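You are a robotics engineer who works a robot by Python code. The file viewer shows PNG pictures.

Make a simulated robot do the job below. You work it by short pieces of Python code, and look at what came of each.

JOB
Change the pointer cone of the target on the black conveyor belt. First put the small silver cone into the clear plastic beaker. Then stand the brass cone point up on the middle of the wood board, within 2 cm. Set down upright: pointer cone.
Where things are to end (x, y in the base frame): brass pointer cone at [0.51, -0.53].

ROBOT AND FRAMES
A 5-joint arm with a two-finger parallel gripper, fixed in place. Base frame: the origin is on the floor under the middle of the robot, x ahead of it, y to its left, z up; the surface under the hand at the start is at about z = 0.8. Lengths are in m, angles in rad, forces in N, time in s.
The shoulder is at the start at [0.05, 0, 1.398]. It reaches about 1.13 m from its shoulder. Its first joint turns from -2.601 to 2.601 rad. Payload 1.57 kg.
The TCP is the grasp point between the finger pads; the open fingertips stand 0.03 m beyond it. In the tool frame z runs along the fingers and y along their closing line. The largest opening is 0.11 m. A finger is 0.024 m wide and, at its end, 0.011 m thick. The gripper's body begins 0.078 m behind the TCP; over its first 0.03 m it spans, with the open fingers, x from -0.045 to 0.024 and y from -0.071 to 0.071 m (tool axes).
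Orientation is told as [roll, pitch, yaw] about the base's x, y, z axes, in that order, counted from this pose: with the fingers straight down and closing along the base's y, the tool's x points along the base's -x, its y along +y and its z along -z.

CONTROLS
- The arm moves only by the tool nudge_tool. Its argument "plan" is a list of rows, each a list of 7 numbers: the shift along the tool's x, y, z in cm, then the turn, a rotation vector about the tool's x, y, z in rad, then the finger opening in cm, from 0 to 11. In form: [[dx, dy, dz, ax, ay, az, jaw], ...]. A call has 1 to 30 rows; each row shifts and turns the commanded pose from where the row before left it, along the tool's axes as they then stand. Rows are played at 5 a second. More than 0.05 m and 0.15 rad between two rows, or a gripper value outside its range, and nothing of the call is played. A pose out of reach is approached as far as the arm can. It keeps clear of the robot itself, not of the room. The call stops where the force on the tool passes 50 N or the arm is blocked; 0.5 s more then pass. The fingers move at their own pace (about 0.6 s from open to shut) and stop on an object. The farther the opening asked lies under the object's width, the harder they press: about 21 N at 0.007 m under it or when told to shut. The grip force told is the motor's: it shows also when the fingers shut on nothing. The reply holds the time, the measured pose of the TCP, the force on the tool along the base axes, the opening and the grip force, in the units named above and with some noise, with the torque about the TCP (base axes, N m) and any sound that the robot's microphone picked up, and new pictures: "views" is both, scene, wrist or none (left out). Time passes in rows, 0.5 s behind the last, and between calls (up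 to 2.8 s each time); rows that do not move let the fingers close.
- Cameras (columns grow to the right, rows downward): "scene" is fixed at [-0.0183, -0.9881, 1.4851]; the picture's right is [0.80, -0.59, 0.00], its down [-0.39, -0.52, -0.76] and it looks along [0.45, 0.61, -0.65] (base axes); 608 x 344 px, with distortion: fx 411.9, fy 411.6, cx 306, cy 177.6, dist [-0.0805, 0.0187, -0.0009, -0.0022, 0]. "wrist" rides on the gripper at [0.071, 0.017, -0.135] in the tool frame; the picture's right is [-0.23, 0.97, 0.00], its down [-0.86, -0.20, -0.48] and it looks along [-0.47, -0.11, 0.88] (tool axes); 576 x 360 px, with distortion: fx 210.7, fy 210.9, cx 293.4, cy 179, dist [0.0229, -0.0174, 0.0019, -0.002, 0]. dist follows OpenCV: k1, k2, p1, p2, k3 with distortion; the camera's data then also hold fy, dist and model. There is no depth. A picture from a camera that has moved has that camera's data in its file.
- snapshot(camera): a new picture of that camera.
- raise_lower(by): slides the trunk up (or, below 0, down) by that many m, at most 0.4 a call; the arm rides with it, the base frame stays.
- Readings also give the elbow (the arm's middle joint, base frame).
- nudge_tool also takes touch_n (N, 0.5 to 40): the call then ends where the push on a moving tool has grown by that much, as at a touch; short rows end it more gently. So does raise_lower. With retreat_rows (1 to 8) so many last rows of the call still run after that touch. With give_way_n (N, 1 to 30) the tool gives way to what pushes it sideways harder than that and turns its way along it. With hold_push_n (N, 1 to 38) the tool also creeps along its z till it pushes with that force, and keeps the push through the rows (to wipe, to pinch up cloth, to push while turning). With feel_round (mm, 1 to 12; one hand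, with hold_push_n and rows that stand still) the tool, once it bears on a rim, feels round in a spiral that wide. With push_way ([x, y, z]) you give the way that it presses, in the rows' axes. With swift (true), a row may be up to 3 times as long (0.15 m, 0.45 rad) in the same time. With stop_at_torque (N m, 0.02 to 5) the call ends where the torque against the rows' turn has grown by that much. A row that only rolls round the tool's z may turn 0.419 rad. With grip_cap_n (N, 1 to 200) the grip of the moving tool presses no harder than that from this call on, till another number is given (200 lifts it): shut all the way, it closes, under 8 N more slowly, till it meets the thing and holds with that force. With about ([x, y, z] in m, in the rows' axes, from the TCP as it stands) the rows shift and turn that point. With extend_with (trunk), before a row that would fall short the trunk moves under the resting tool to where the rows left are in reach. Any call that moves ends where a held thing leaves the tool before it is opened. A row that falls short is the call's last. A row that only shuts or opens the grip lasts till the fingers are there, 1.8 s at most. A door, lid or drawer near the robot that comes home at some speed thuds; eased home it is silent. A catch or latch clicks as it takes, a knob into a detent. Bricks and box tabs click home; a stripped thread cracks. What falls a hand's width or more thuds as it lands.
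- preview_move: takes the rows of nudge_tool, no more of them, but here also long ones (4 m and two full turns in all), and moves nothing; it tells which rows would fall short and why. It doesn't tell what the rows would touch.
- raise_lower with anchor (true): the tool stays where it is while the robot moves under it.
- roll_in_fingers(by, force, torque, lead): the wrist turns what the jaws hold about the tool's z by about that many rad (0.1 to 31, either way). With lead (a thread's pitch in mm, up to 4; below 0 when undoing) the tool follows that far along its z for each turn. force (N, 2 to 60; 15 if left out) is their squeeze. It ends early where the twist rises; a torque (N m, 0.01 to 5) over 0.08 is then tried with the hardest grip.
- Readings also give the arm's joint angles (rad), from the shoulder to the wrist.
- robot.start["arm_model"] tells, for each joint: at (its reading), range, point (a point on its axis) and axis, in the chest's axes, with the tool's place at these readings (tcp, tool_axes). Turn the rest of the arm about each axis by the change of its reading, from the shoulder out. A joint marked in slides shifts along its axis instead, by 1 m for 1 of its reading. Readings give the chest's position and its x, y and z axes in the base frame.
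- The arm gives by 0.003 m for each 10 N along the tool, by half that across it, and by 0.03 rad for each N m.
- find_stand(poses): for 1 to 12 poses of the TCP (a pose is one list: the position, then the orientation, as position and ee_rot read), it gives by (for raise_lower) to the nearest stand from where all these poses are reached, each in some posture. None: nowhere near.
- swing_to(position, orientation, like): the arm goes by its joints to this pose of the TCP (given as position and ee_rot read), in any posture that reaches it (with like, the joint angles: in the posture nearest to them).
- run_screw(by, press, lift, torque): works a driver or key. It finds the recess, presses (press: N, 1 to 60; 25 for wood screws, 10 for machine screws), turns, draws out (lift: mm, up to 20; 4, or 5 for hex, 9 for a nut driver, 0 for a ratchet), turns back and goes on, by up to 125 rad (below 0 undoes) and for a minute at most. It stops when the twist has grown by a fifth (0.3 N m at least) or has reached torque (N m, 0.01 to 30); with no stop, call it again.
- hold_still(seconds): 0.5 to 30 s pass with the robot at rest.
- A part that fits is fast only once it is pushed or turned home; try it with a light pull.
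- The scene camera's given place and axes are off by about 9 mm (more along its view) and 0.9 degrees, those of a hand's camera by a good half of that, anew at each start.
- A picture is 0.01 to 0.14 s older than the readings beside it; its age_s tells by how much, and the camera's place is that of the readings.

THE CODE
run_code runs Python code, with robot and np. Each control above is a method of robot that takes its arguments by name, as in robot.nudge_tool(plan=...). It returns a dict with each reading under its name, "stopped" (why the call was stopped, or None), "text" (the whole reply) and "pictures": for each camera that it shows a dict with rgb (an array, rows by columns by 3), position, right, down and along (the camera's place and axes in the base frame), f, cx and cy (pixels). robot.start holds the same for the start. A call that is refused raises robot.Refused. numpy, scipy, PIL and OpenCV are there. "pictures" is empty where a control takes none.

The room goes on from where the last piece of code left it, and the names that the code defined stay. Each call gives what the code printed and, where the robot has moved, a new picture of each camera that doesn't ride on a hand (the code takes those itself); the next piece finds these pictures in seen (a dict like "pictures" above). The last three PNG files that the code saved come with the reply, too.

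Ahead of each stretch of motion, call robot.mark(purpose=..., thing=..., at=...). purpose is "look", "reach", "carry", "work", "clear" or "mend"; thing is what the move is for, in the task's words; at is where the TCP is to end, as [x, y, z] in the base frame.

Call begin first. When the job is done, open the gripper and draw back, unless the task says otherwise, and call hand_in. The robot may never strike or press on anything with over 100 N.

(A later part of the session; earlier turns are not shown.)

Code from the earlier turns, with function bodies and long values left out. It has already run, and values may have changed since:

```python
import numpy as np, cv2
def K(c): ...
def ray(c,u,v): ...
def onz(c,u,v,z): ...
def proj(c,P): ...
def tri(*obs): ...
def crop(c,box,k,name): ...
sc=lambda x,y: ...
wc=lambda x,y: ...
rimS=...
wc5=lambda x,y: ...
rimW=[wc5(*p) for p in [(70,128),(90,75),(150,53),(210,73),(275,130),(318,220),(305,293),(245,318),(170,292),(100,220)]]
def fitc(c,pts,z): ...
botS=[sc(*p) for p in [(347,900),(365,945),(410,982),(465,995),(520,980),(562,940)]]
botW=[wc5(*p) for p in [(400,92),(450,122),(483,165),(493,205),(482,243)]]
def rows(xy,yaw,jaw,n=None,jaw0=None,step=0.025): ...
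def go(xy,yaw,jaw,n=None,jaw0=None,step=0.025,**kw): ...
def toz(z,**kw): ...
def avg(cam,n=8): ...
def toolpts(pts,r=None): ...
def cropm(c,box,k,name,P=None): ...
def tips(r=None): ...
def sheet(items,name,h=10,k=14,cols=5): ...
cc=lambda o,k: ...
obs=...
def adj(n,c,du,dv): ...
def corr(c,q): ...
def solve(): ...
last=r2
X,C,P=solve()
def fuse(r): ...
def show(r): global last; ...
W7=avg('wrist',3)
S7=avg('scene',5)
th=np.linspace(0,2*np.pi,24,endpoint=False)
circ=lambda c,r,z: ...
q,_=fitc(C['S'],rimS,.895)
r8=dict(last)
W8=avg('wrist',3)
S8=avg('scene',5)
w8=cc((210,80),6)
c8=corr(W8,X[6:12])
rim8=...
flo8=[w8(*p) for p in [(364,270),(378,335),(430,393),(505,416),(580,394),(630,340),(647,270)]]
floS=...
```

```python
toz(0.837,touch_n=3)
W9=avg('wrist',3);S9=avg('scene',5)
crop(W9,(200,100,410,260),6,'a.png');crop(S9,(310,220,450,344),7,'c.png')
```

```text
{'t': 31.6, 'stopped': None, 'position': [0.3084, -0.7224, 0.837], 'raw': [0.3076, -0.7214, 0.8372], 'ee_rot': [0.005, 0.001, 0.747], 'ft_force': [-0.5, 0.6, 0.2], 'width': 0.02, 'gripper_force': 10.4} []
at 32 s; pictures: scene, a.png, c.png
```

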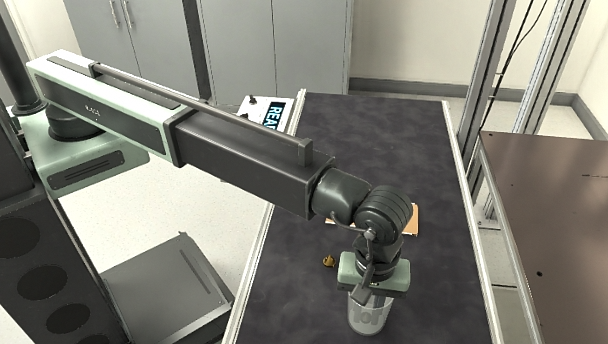

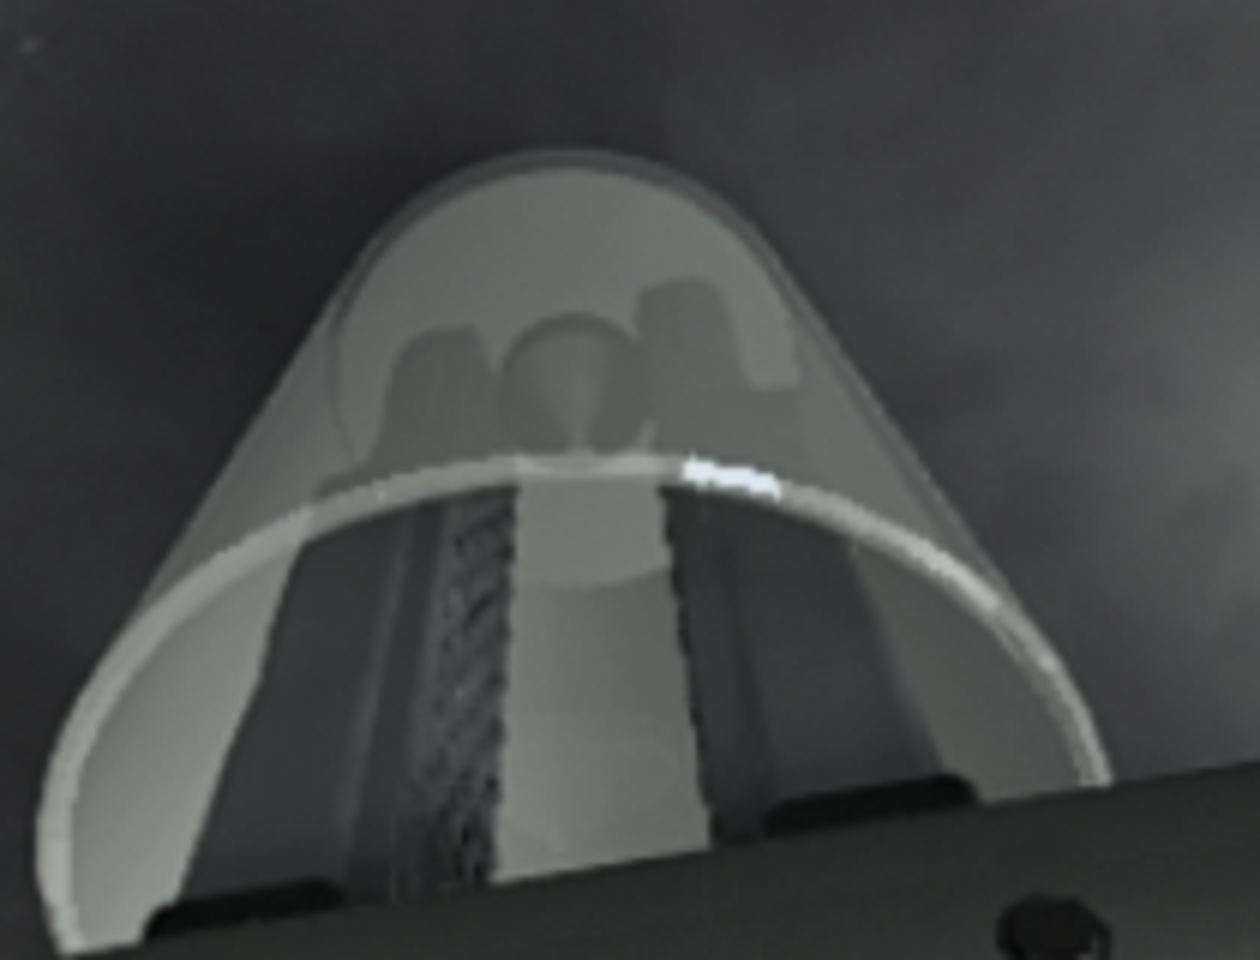

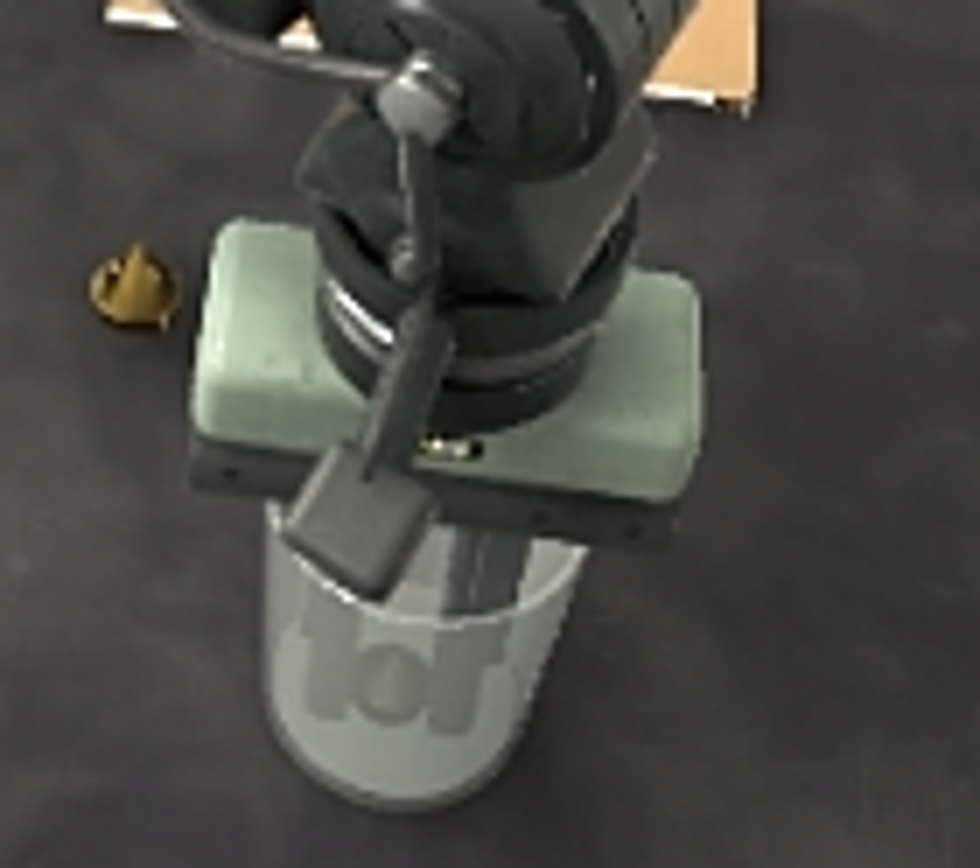

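```python
robot.mark(purpose='clear',thing='small silver cone',at=[0.3084,-0.7224,0.955])
r=robot.nudge_tool(plan=[[0,0,0,0,0,0,2.55]]);show(r)
if r['width']>0.023 and r['gripper_force']<2:
    toz(0.955)
W10=avg('wrist',3);S10=avg('scene',5)
cropm(corr(W10,X[6:12]),(210,80,420,240),6,'a.png',P['brass']);cropm(corr(S10,X[:6]),(310,220,450,344),7,'c.png',np.vstack([circ(q,q[2],.895),P['brass']]))
```

```text
{'t': 32.6, 'stopped': None, 'position': [0.3084, -0.7225, 0.837], 'raw': [0.3076, -0.7215, 0.8372], 'ee_rot': [0.005, 0.001, 0.747], 'ft_force': [0.5, 0.0, 0.4], 'width': 0.025, 'gripper_force': 0.2} []
{'t': 34.5, 'stopped': None, 'position': [0.3086, -0.7225, 0.955], 'raw': [0.3081, -0.7217, 0.9552], 'ee_rot': [0.005, 0.001, 0.746], 'ft_force': [-0.6, 0.1, 0.5], 'width': 0.025, 'gripper_force': 0.1} []
at 35 s; pictures: scene, a.png, c.png
```

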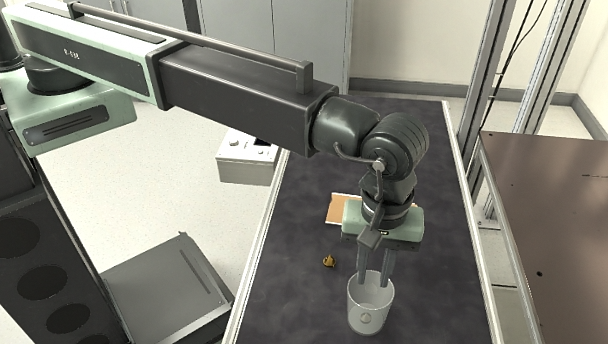

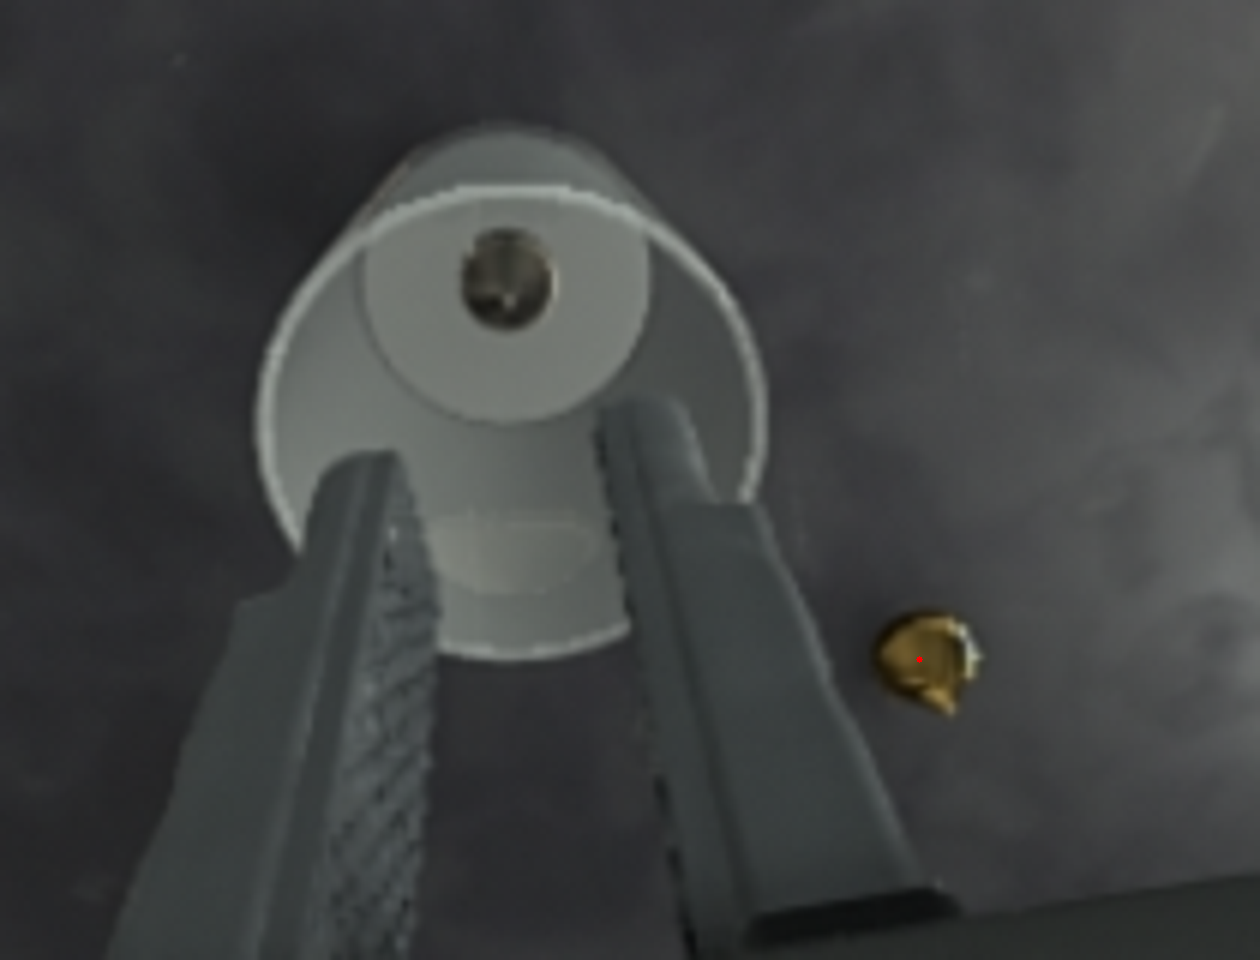

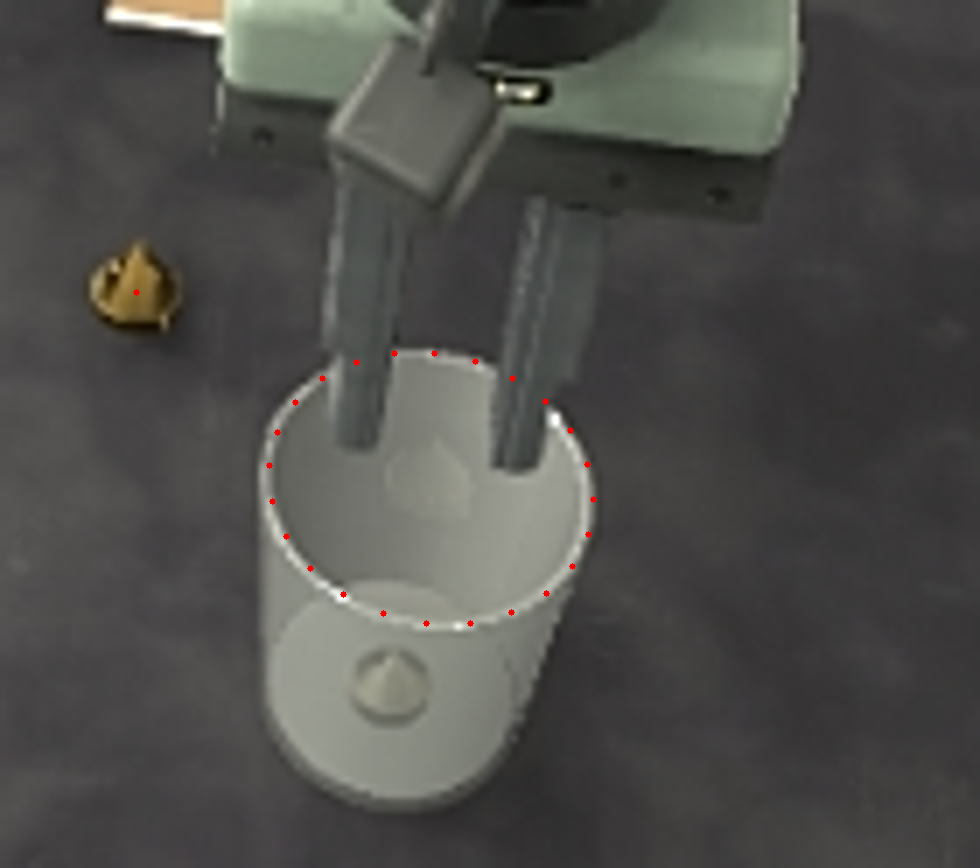

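```python
robot.mark(purpose='reach',thing='brass pointer cone',at=[0.3383,-0.5798,0.832])
go((0.3383,-0.5798),0.75,4.8,jaw0=2.8)
W11=robot.snapshot(camera='wrist')['pictures']['wrist']
toz(0.878)
r12=dict(last)
W12=avg('wrist',3);S12=avg('scene',5)
cropm(corr(W12,X[6:12]),(235,115,365,200),9,'a.png',np.vstack([tips(),P['brass'],[*last['raw'][:2],.804]]));cropm(corr(S12,X[:6]),(300,220,360,280),16,'b.png',tips())
cropm(corr(W11,X[6:12]),(235,90,365,175),9,'c.png',np.vstack([P['brass']]))
```

```text
{'t': 36.1, 'stopped': None, 'position': [0.3386, -0.5793, 0.9551], 'raw': [0.3383, -0.5798, 0.9555], 'ee_rot': [0.002, 0.007, 0.747], 'ft_force': [0.3, -0.4, -0.5], 'width': 0.0472, 'gripper_force': 0.1} []
{'t': 37.5, 'stopped': None, 'position': [0.3384, -0.5794, 0.8781], 'raw': [0.3378, -0.5799, 0.8785], 'ee_rot': [0.002, 0.005, 0.747], 'ft_force': [0.6, 0.0, 0.1], 'width': 0.0472, 'gripper_force': 0.1} []
at 37 s; pictures: scene, a.png, b.png, c.png
```

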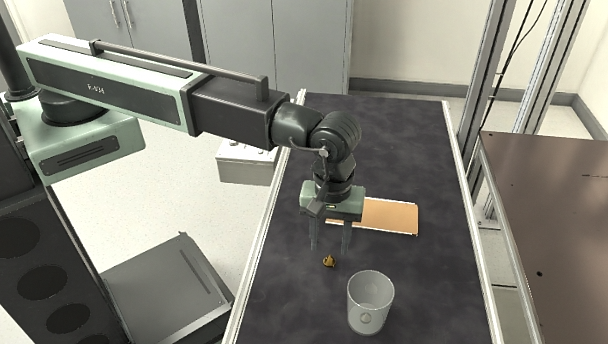

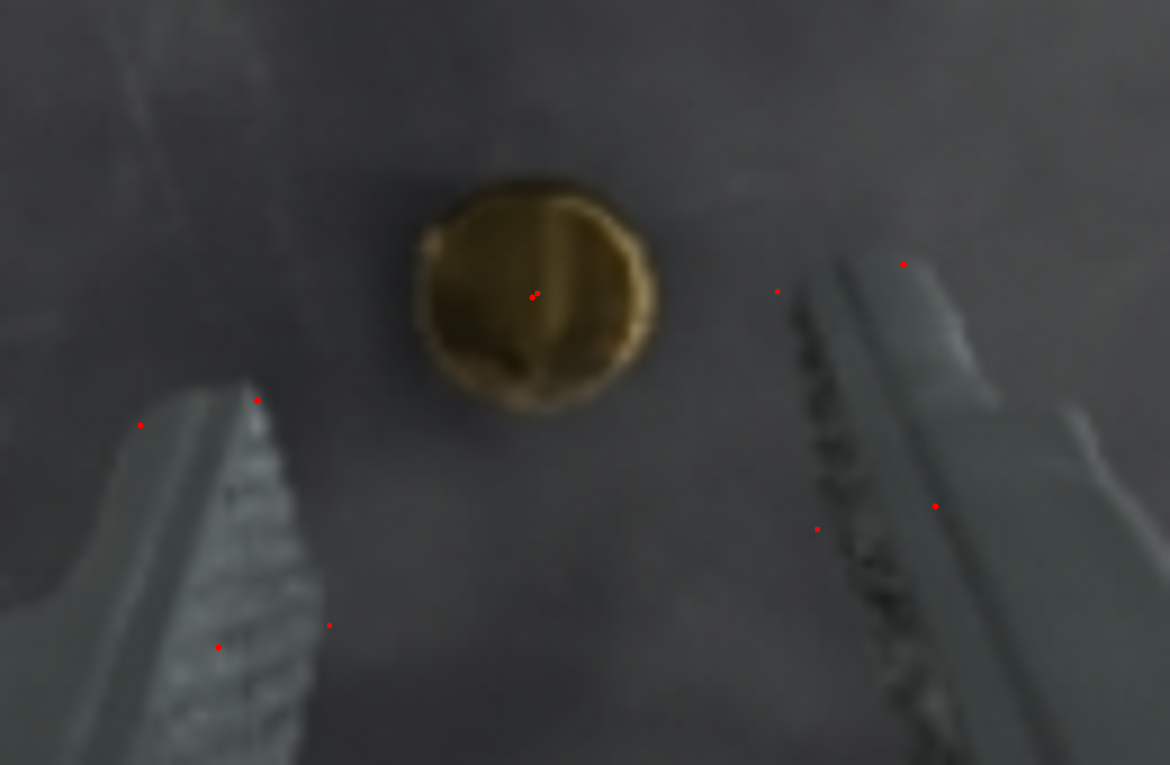

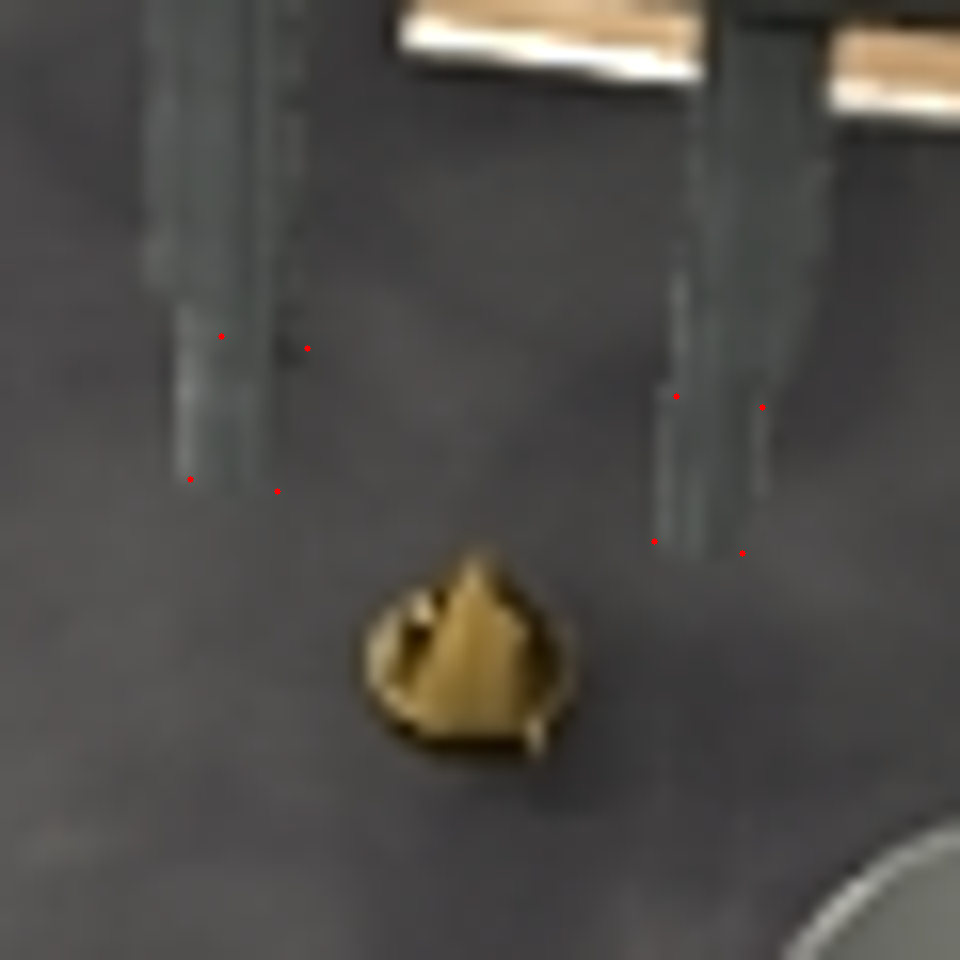

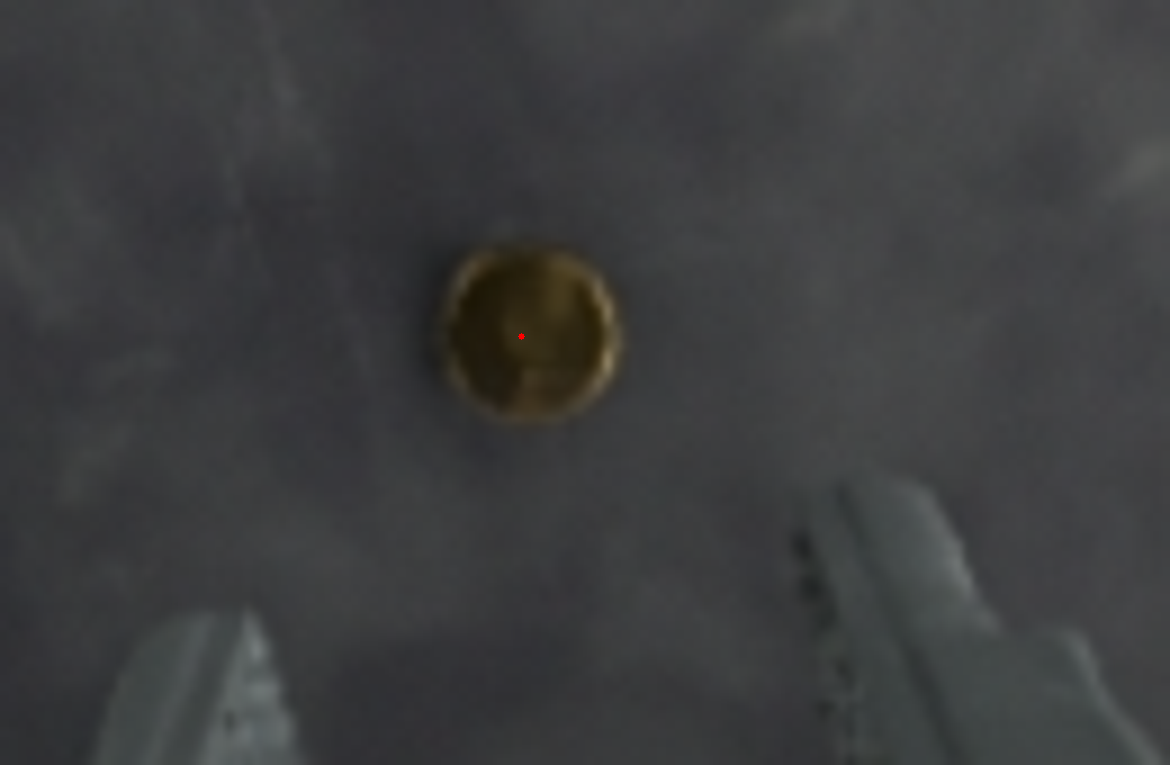

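```python
toz(0.8315,touch_n=3)
W13=avg('wrist',3);S13=avg('scene',5)
cropm(corr(W13,X[6:12]),(235,115,365,200),9,'a.png',np.vstack([tips(),P['brass']]));cropm(corr(S13,X[:6]),(300,220,360,280),16,'b.png',tips())
```

```text
{'t': 40.9, 'stopped': None, 'position': [0.3388, -0.5807, 0.8303], 'raw': [0.3373, -0.5806, 0.8295], 'ee_rot': [0.002, 0.005, 0.747], 'ft_force': [0.2, -0.6, -0.9], 'width': 0.0472, 'gripper_force': 0.0} []
at 41 s; pictures: scene, a.png, b.png
```

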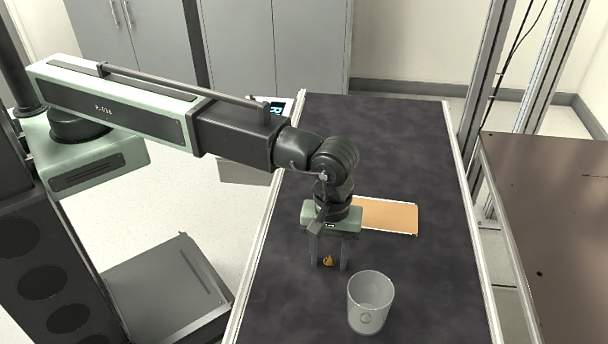

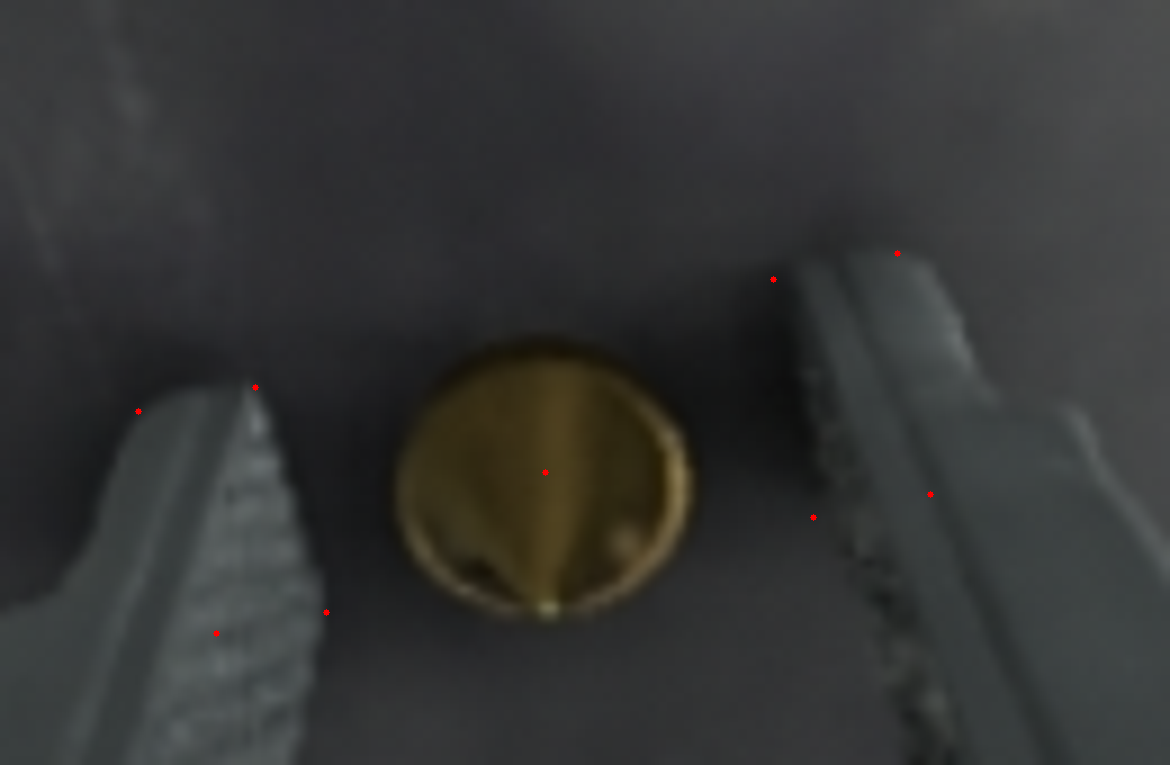

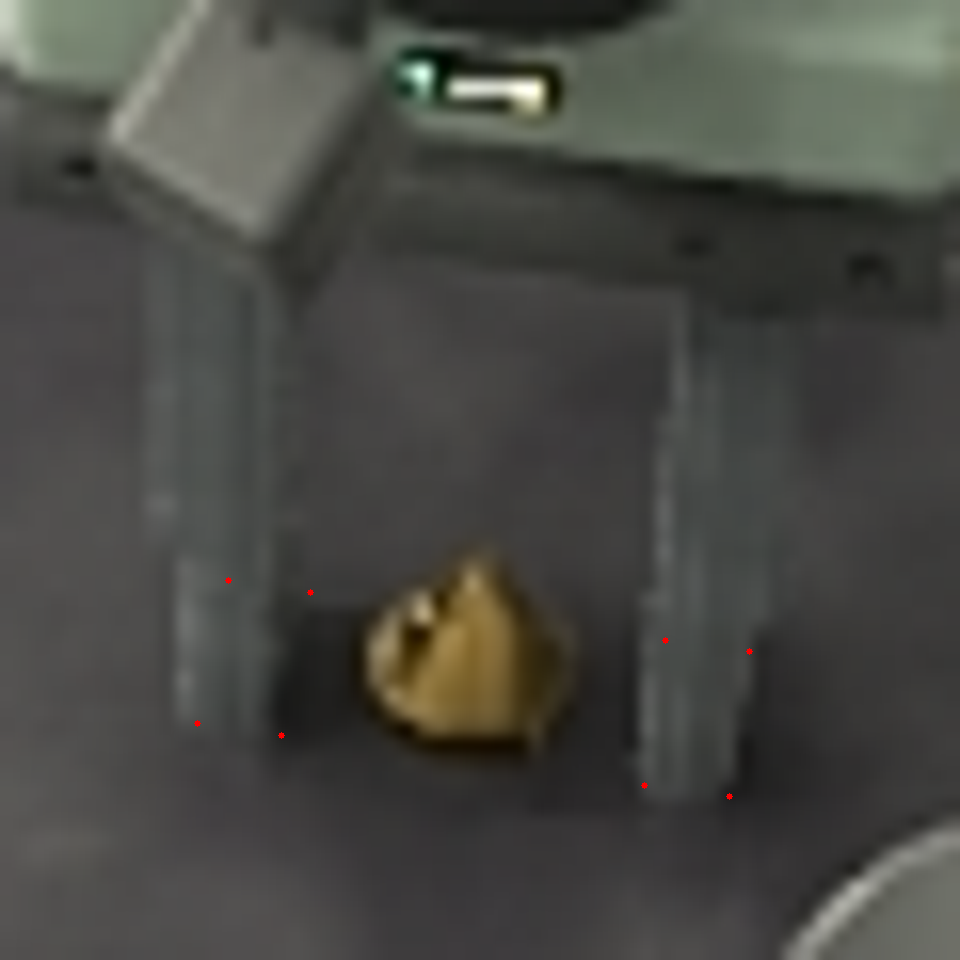

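```python
r=robot.nudge_tool(plan=[[0,0,0,0,0,0,3.6],[0,0,0,0,0,0,1.8],[0,0,0,0,0,0,1.8]],grip_cap_n=12);show(r)
zg=last['position'][2];print(last['trunk travel left (down, up)'])
W14=avg('wrist',2);crop(W14,(235,115,365,200),9,'a.png')
cS=C['S'];B=np.array([onz(cS,*sc(*p),.805) for p in [(210,319),(250,134),(770,201),(767,394)]]);print(B,B.mean(0))
if 0.023<r['width']<0.03:
    robot.mark(purpose='carry',thing='brass pointer cone',at=[0.51,-0.53,0.836])
    toz(0.875)
    W15=avg('wrist',2);crop(W15,(235,115,365,200),9,'b.png');S15=avg('scene',4);crop(S15,(300,180,430,280),8,'c.png')
```

```text
{'t': 43.3, 'stopped': None, 'position': [0.3383, -0.5795, 0.8303], 'raw': [0.3374, -0.5802, 0.8296], 'ee_rot': [0.004, 0.005, 0.747], 'ft_force': [0.3, -0.1, -0.7], 'width': 0.024, 'gripper_force': 10.4} []
[-0.564, 0.406]
[[ 0.3998 -0.4896  0.805 ]
 [ 0.4787 -0.4183  0.805 ]
 [ 0.6185 -0.5762  0.805 ]
 [ 0.5388 -0.6449  0.805 ]] [ 0.509  -0.5322  0.805 ]
{'t': 44.5, 'stopped': None, 'position': [0.3394, -0.5806, 0.8758], 'raw': [0.3388, -0.5804, 0.8757], 'ee_rot': [0.004, 0.005, 0.747], 'ft_force': [-0.1, 0.2, -1.4], 'width': 0.024, 'gripper_force': 10.3} []
at 44 s; pictures: scene, a.png, b.png, c.png
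```

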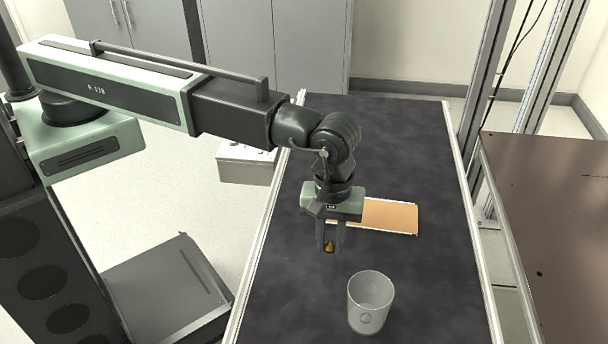

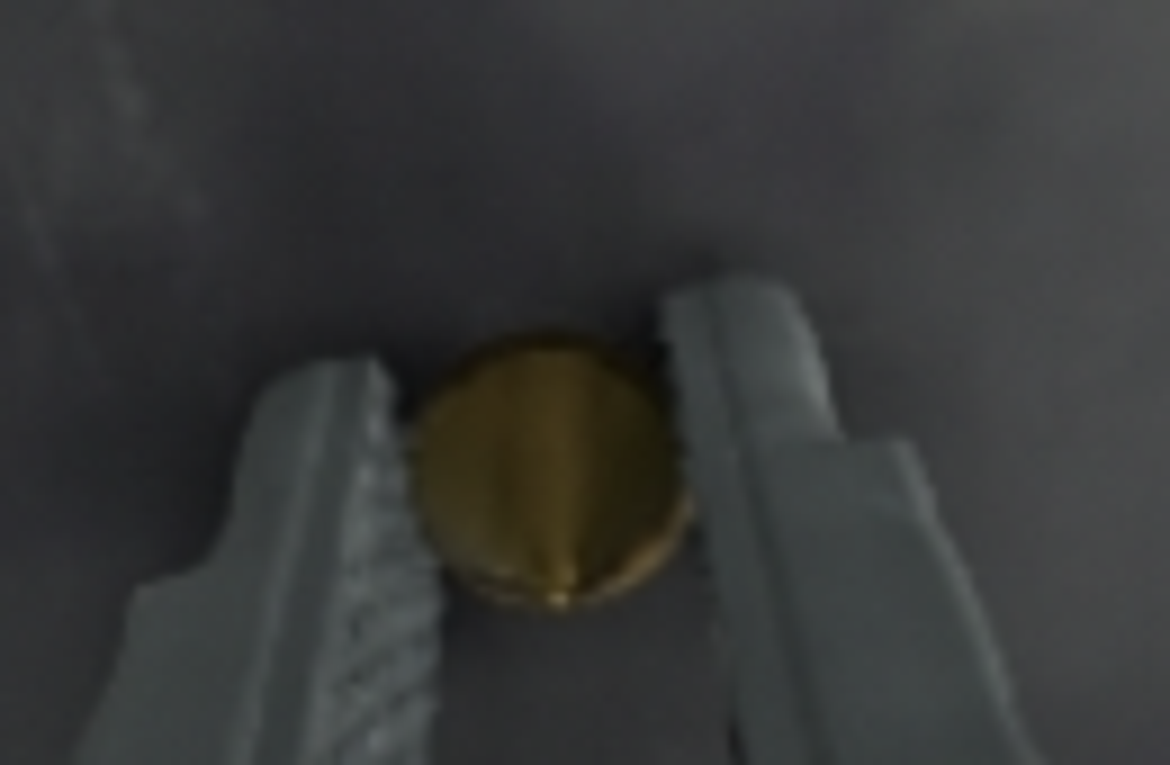

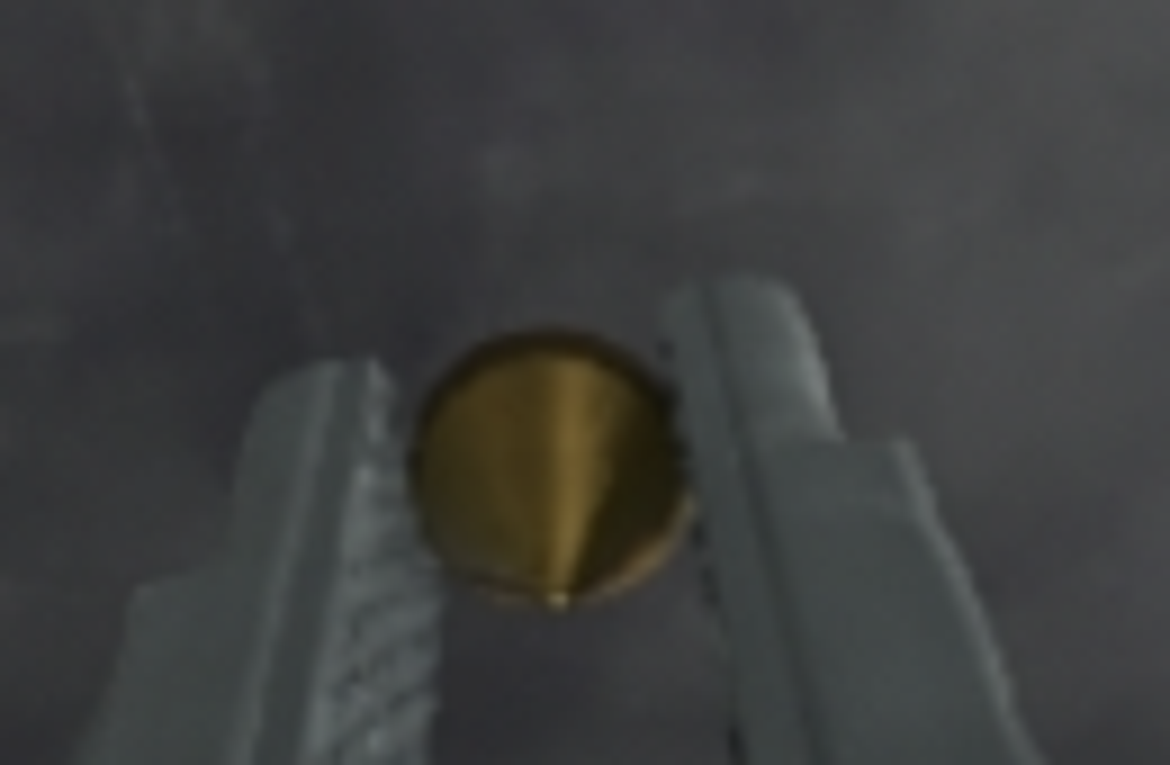

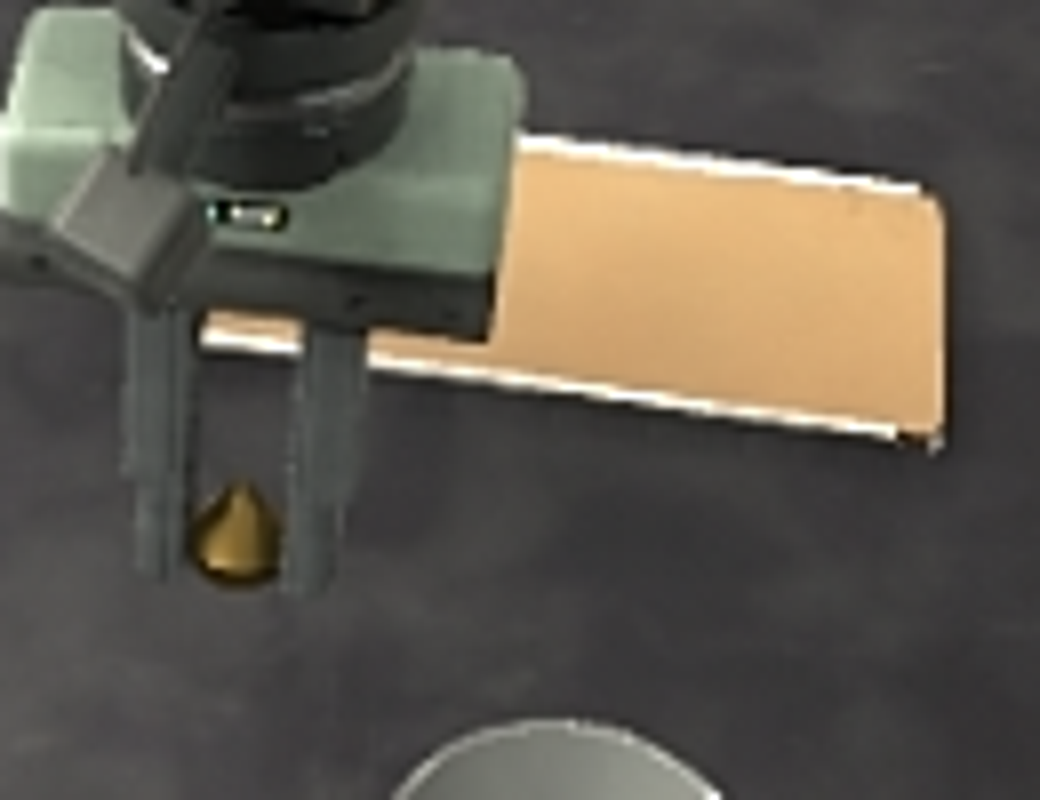

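```python
go((0.5097,-0.531),0.75,1.8)
if last['stopped'] is None and last['width']>0.022:
    toz(0.8362,touch_n=2.5)
print(last['trunk travel left (down, up)'])
W16=avg('wrist',2);crop(W16,(235,115,365,200),9,'a.png');crop(W16,(0,0,576,360),2,'b.png');S16=avg('scene',4);crop(S16,(315,170,430,250),9,'c.png')
```

```text
{'t': 46.6, 'stopped': None, 'position': [0.5096, -0.5309, 0.8758], 'raw': [0.5085, -0.53, 0.8758], 'ee_rot': [0.002, 0.005, 0.747], 'ft_force': [-0.7, -0.5, -1.9], 'width': 0.024, 'gripper_force': 10.7} []
{'t': 49.6, 'stopped': None, 'position': [0.5101, -0.5313, 0.8359], 'raw': [0.5098, -0.531, 0.836], 'ee_rot': [0.004, 0.005, 0.747], 'ft_force': [0.7, 0.4, -0.3], 'width': 0.024, 'gripper_force': 9.9} []
[-0.569, 0.401]
at 50 s; pictures: scene, a.png, b.png, c.png
```

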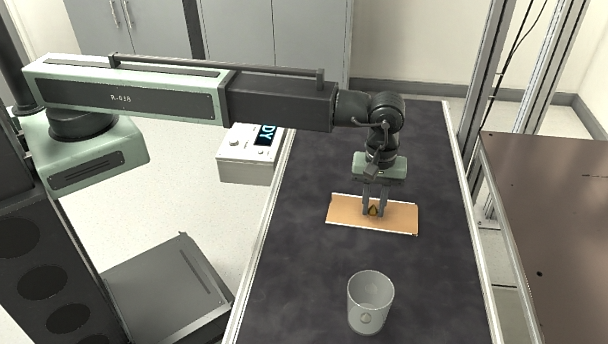

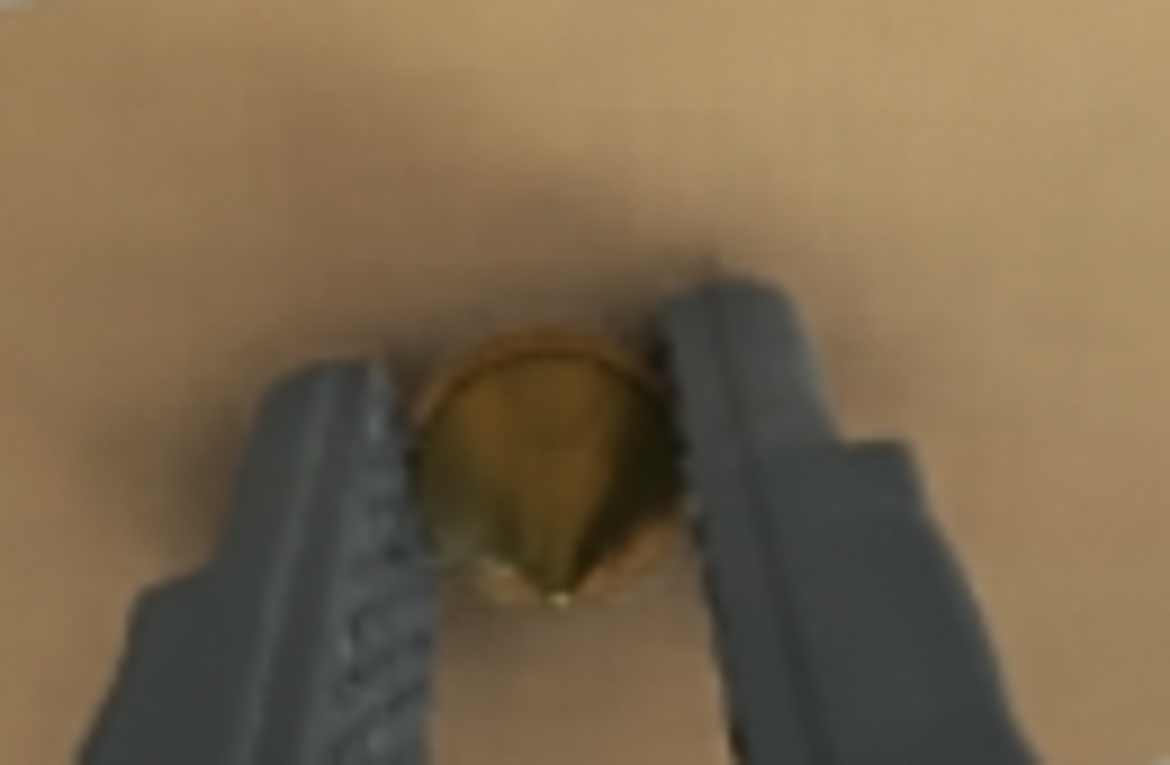

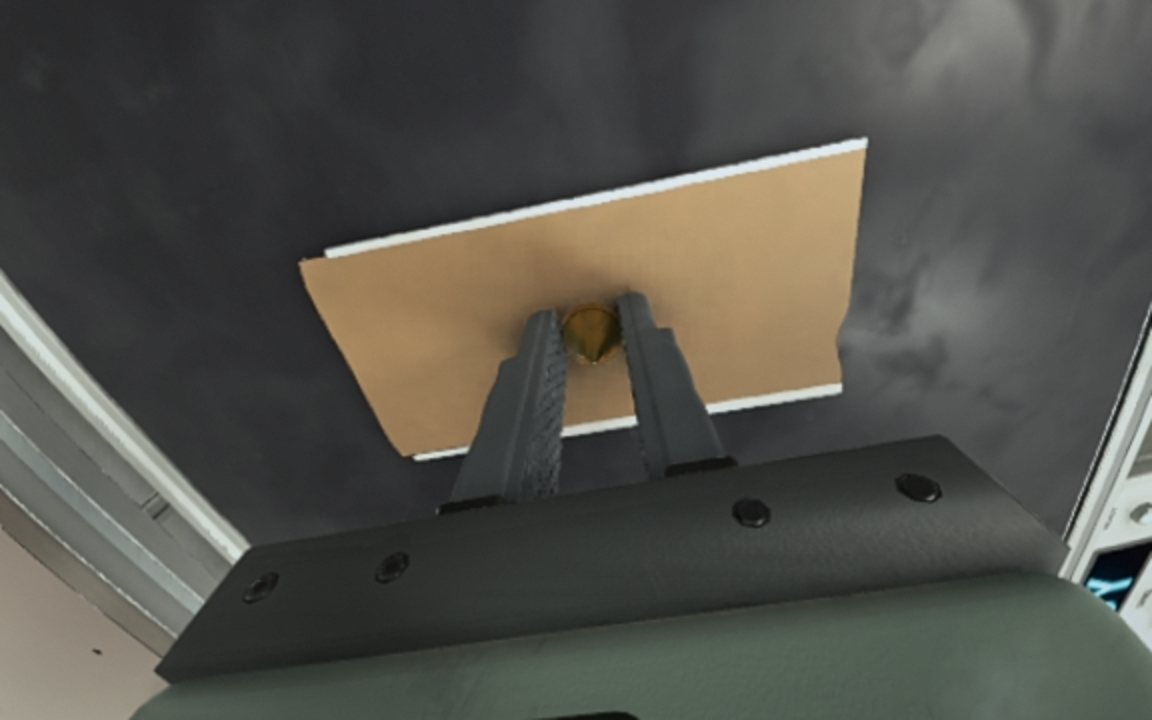

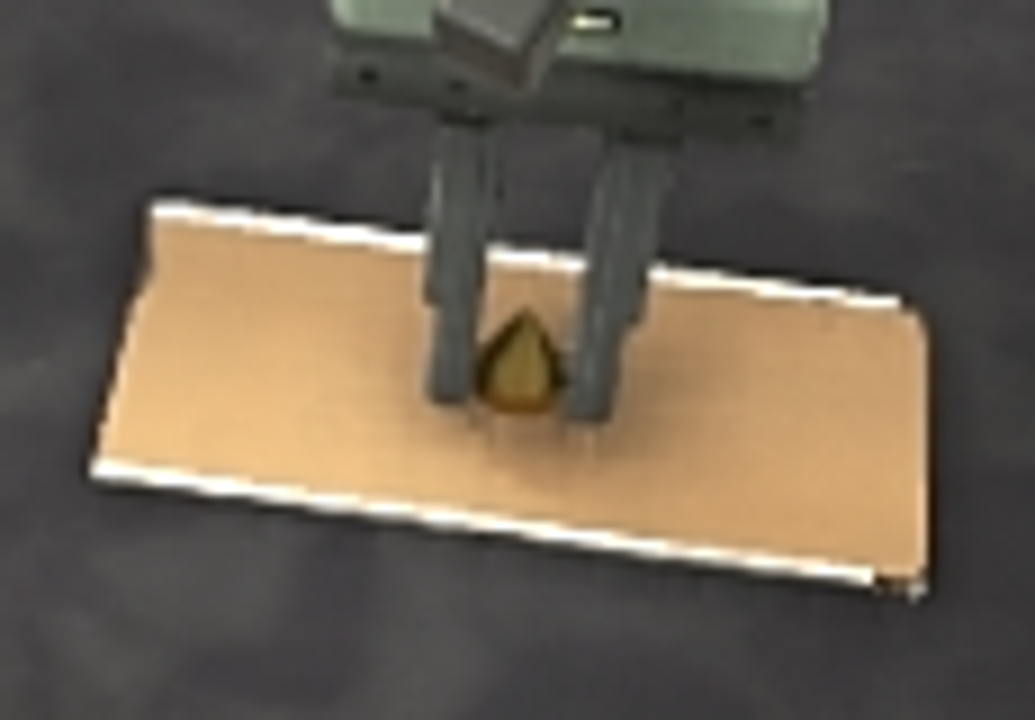

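```python
robot.mark(purpose='clear',thing='brass pointer cone',at=[0.51,-0.531,0.99])
r=robot.nudge_tool(plan=[[0,0,0,0,0,0,3.2],[0,0,0,0,0,0,6.5]]);show(r)
toz(0.99)
W17=avg('wrist',3);S17=avg('scene',5)
crop(W17,(0,0,576,360),2,'a.png')
cropm(corr(S17,X[:6]),(310,180,430,344),7,'b.png',np.vstack([B,circ(q,q[2],.895)]))
cropm(corr(S17,X[:6]),(350,190,395,230),22,'c.png',circ((.51,-.53),.02,.805))
```

```text
{'t': 50.9, 'stopped': None, 'position': [0.5093, -0.5317, 0.8359], 'raw': [0.5094, -0.5308, 0.8361], 'ee_rot': [0.004, 0.005, 0.747], 'ft_force': [0.4, -0.8, -0.3], 'width': 0.0651, 'gripper_force': 0.0} []
{'t': 53.1, 'stopped': None, 'position': [0.509, -0.5323, 0.9895], 'raw': [0.5086, -0.5322, 0.989], 'ee_rot': [0.004, 0.005, 0.747], 'ft_force': [0.3, 0.5, -0.7], 'width': 0.0651, 'gripper_force': 0.1} []
at 53 s; pictures: scene, a.png, b.png, c.png
```

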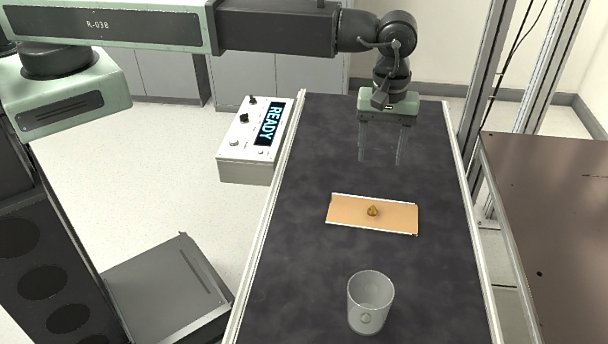

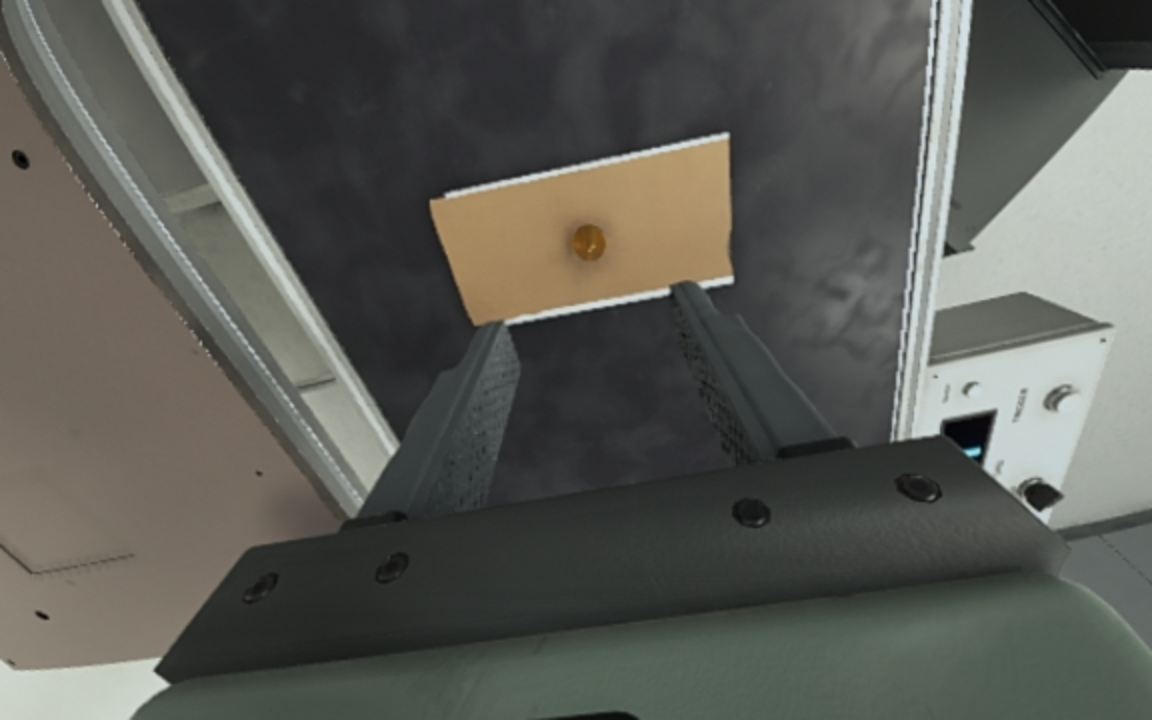

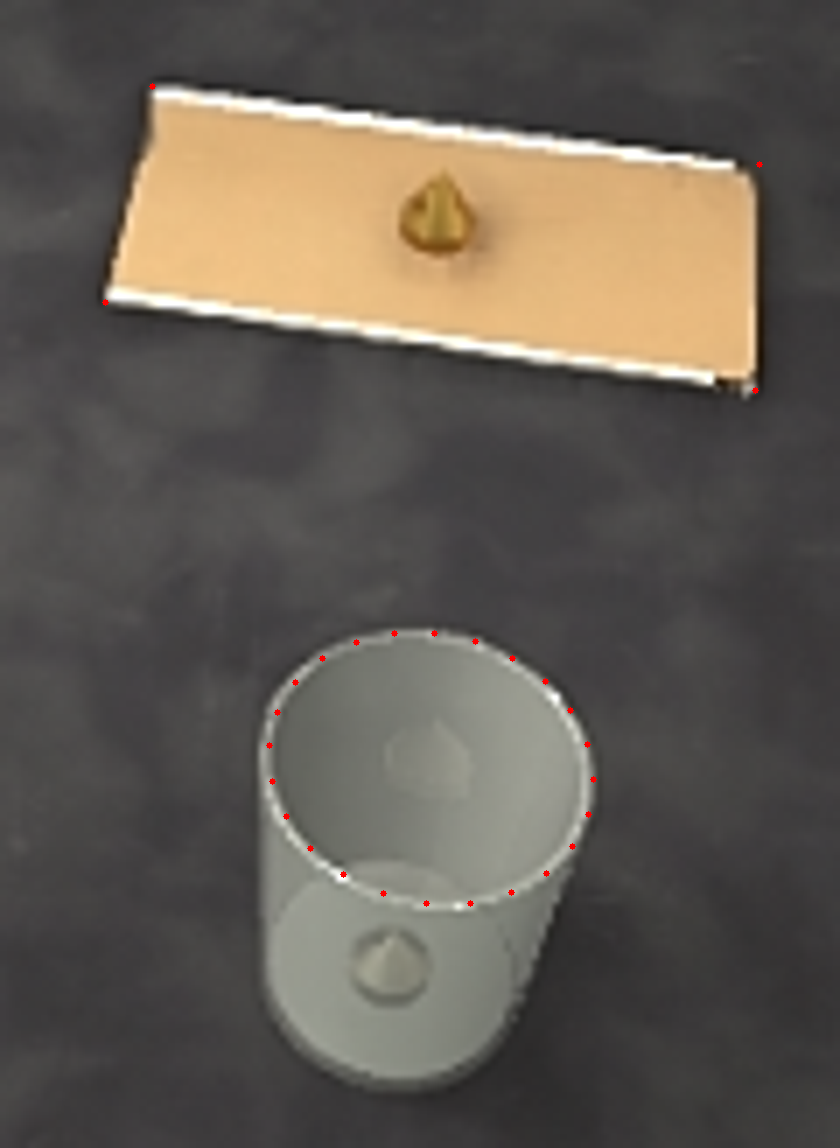

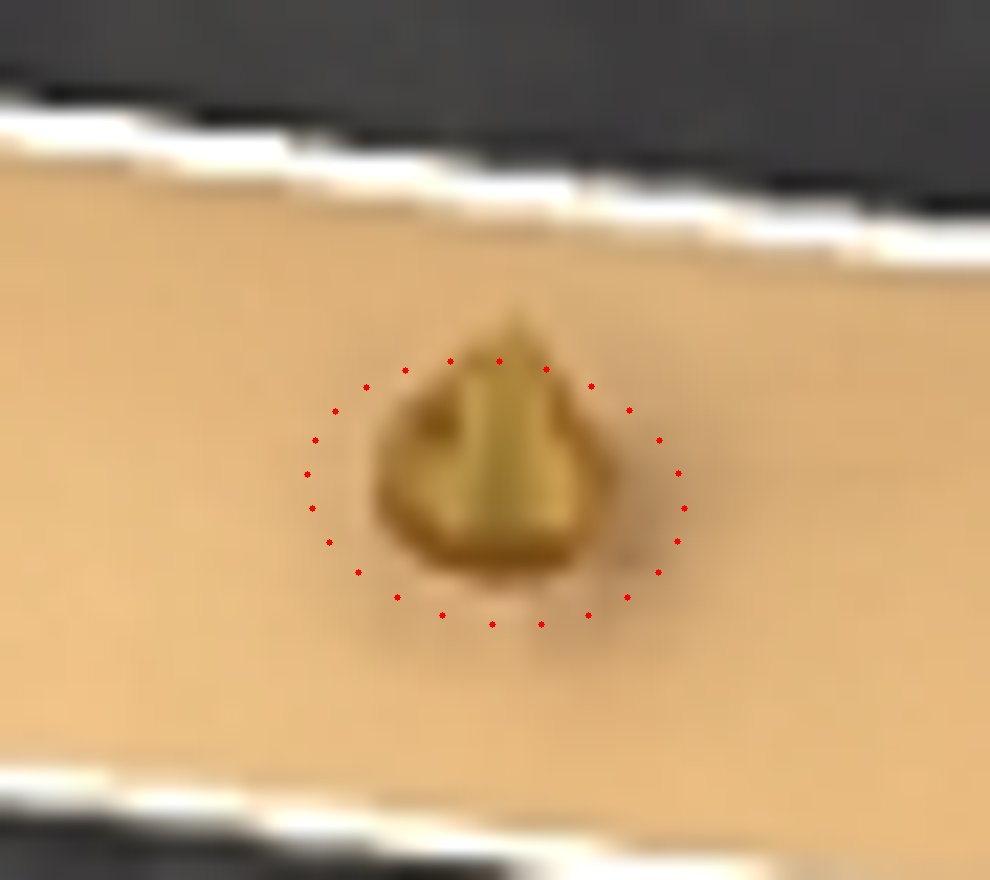

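```python
p,e=tri((corr(W17,X[6:12]),*wc(589,243)),(corr(S17,X[:6]),*cc((350,190),22)(497,478)))
print(p,e,np.linalg.norm(p[:2]-[.51,-.53]),np.linalg.norm(p[:2]-B.mean(0)[:2]))
```

```text
[ 0.5075 -0.5318  0.8099] [0.0003, 0.0003] 0.003091091267704121 0.0015017854668418348
at 53 s; pictures: none, as the robot has not moved
```

Request:
hand_in()

```text
Handed in.
```

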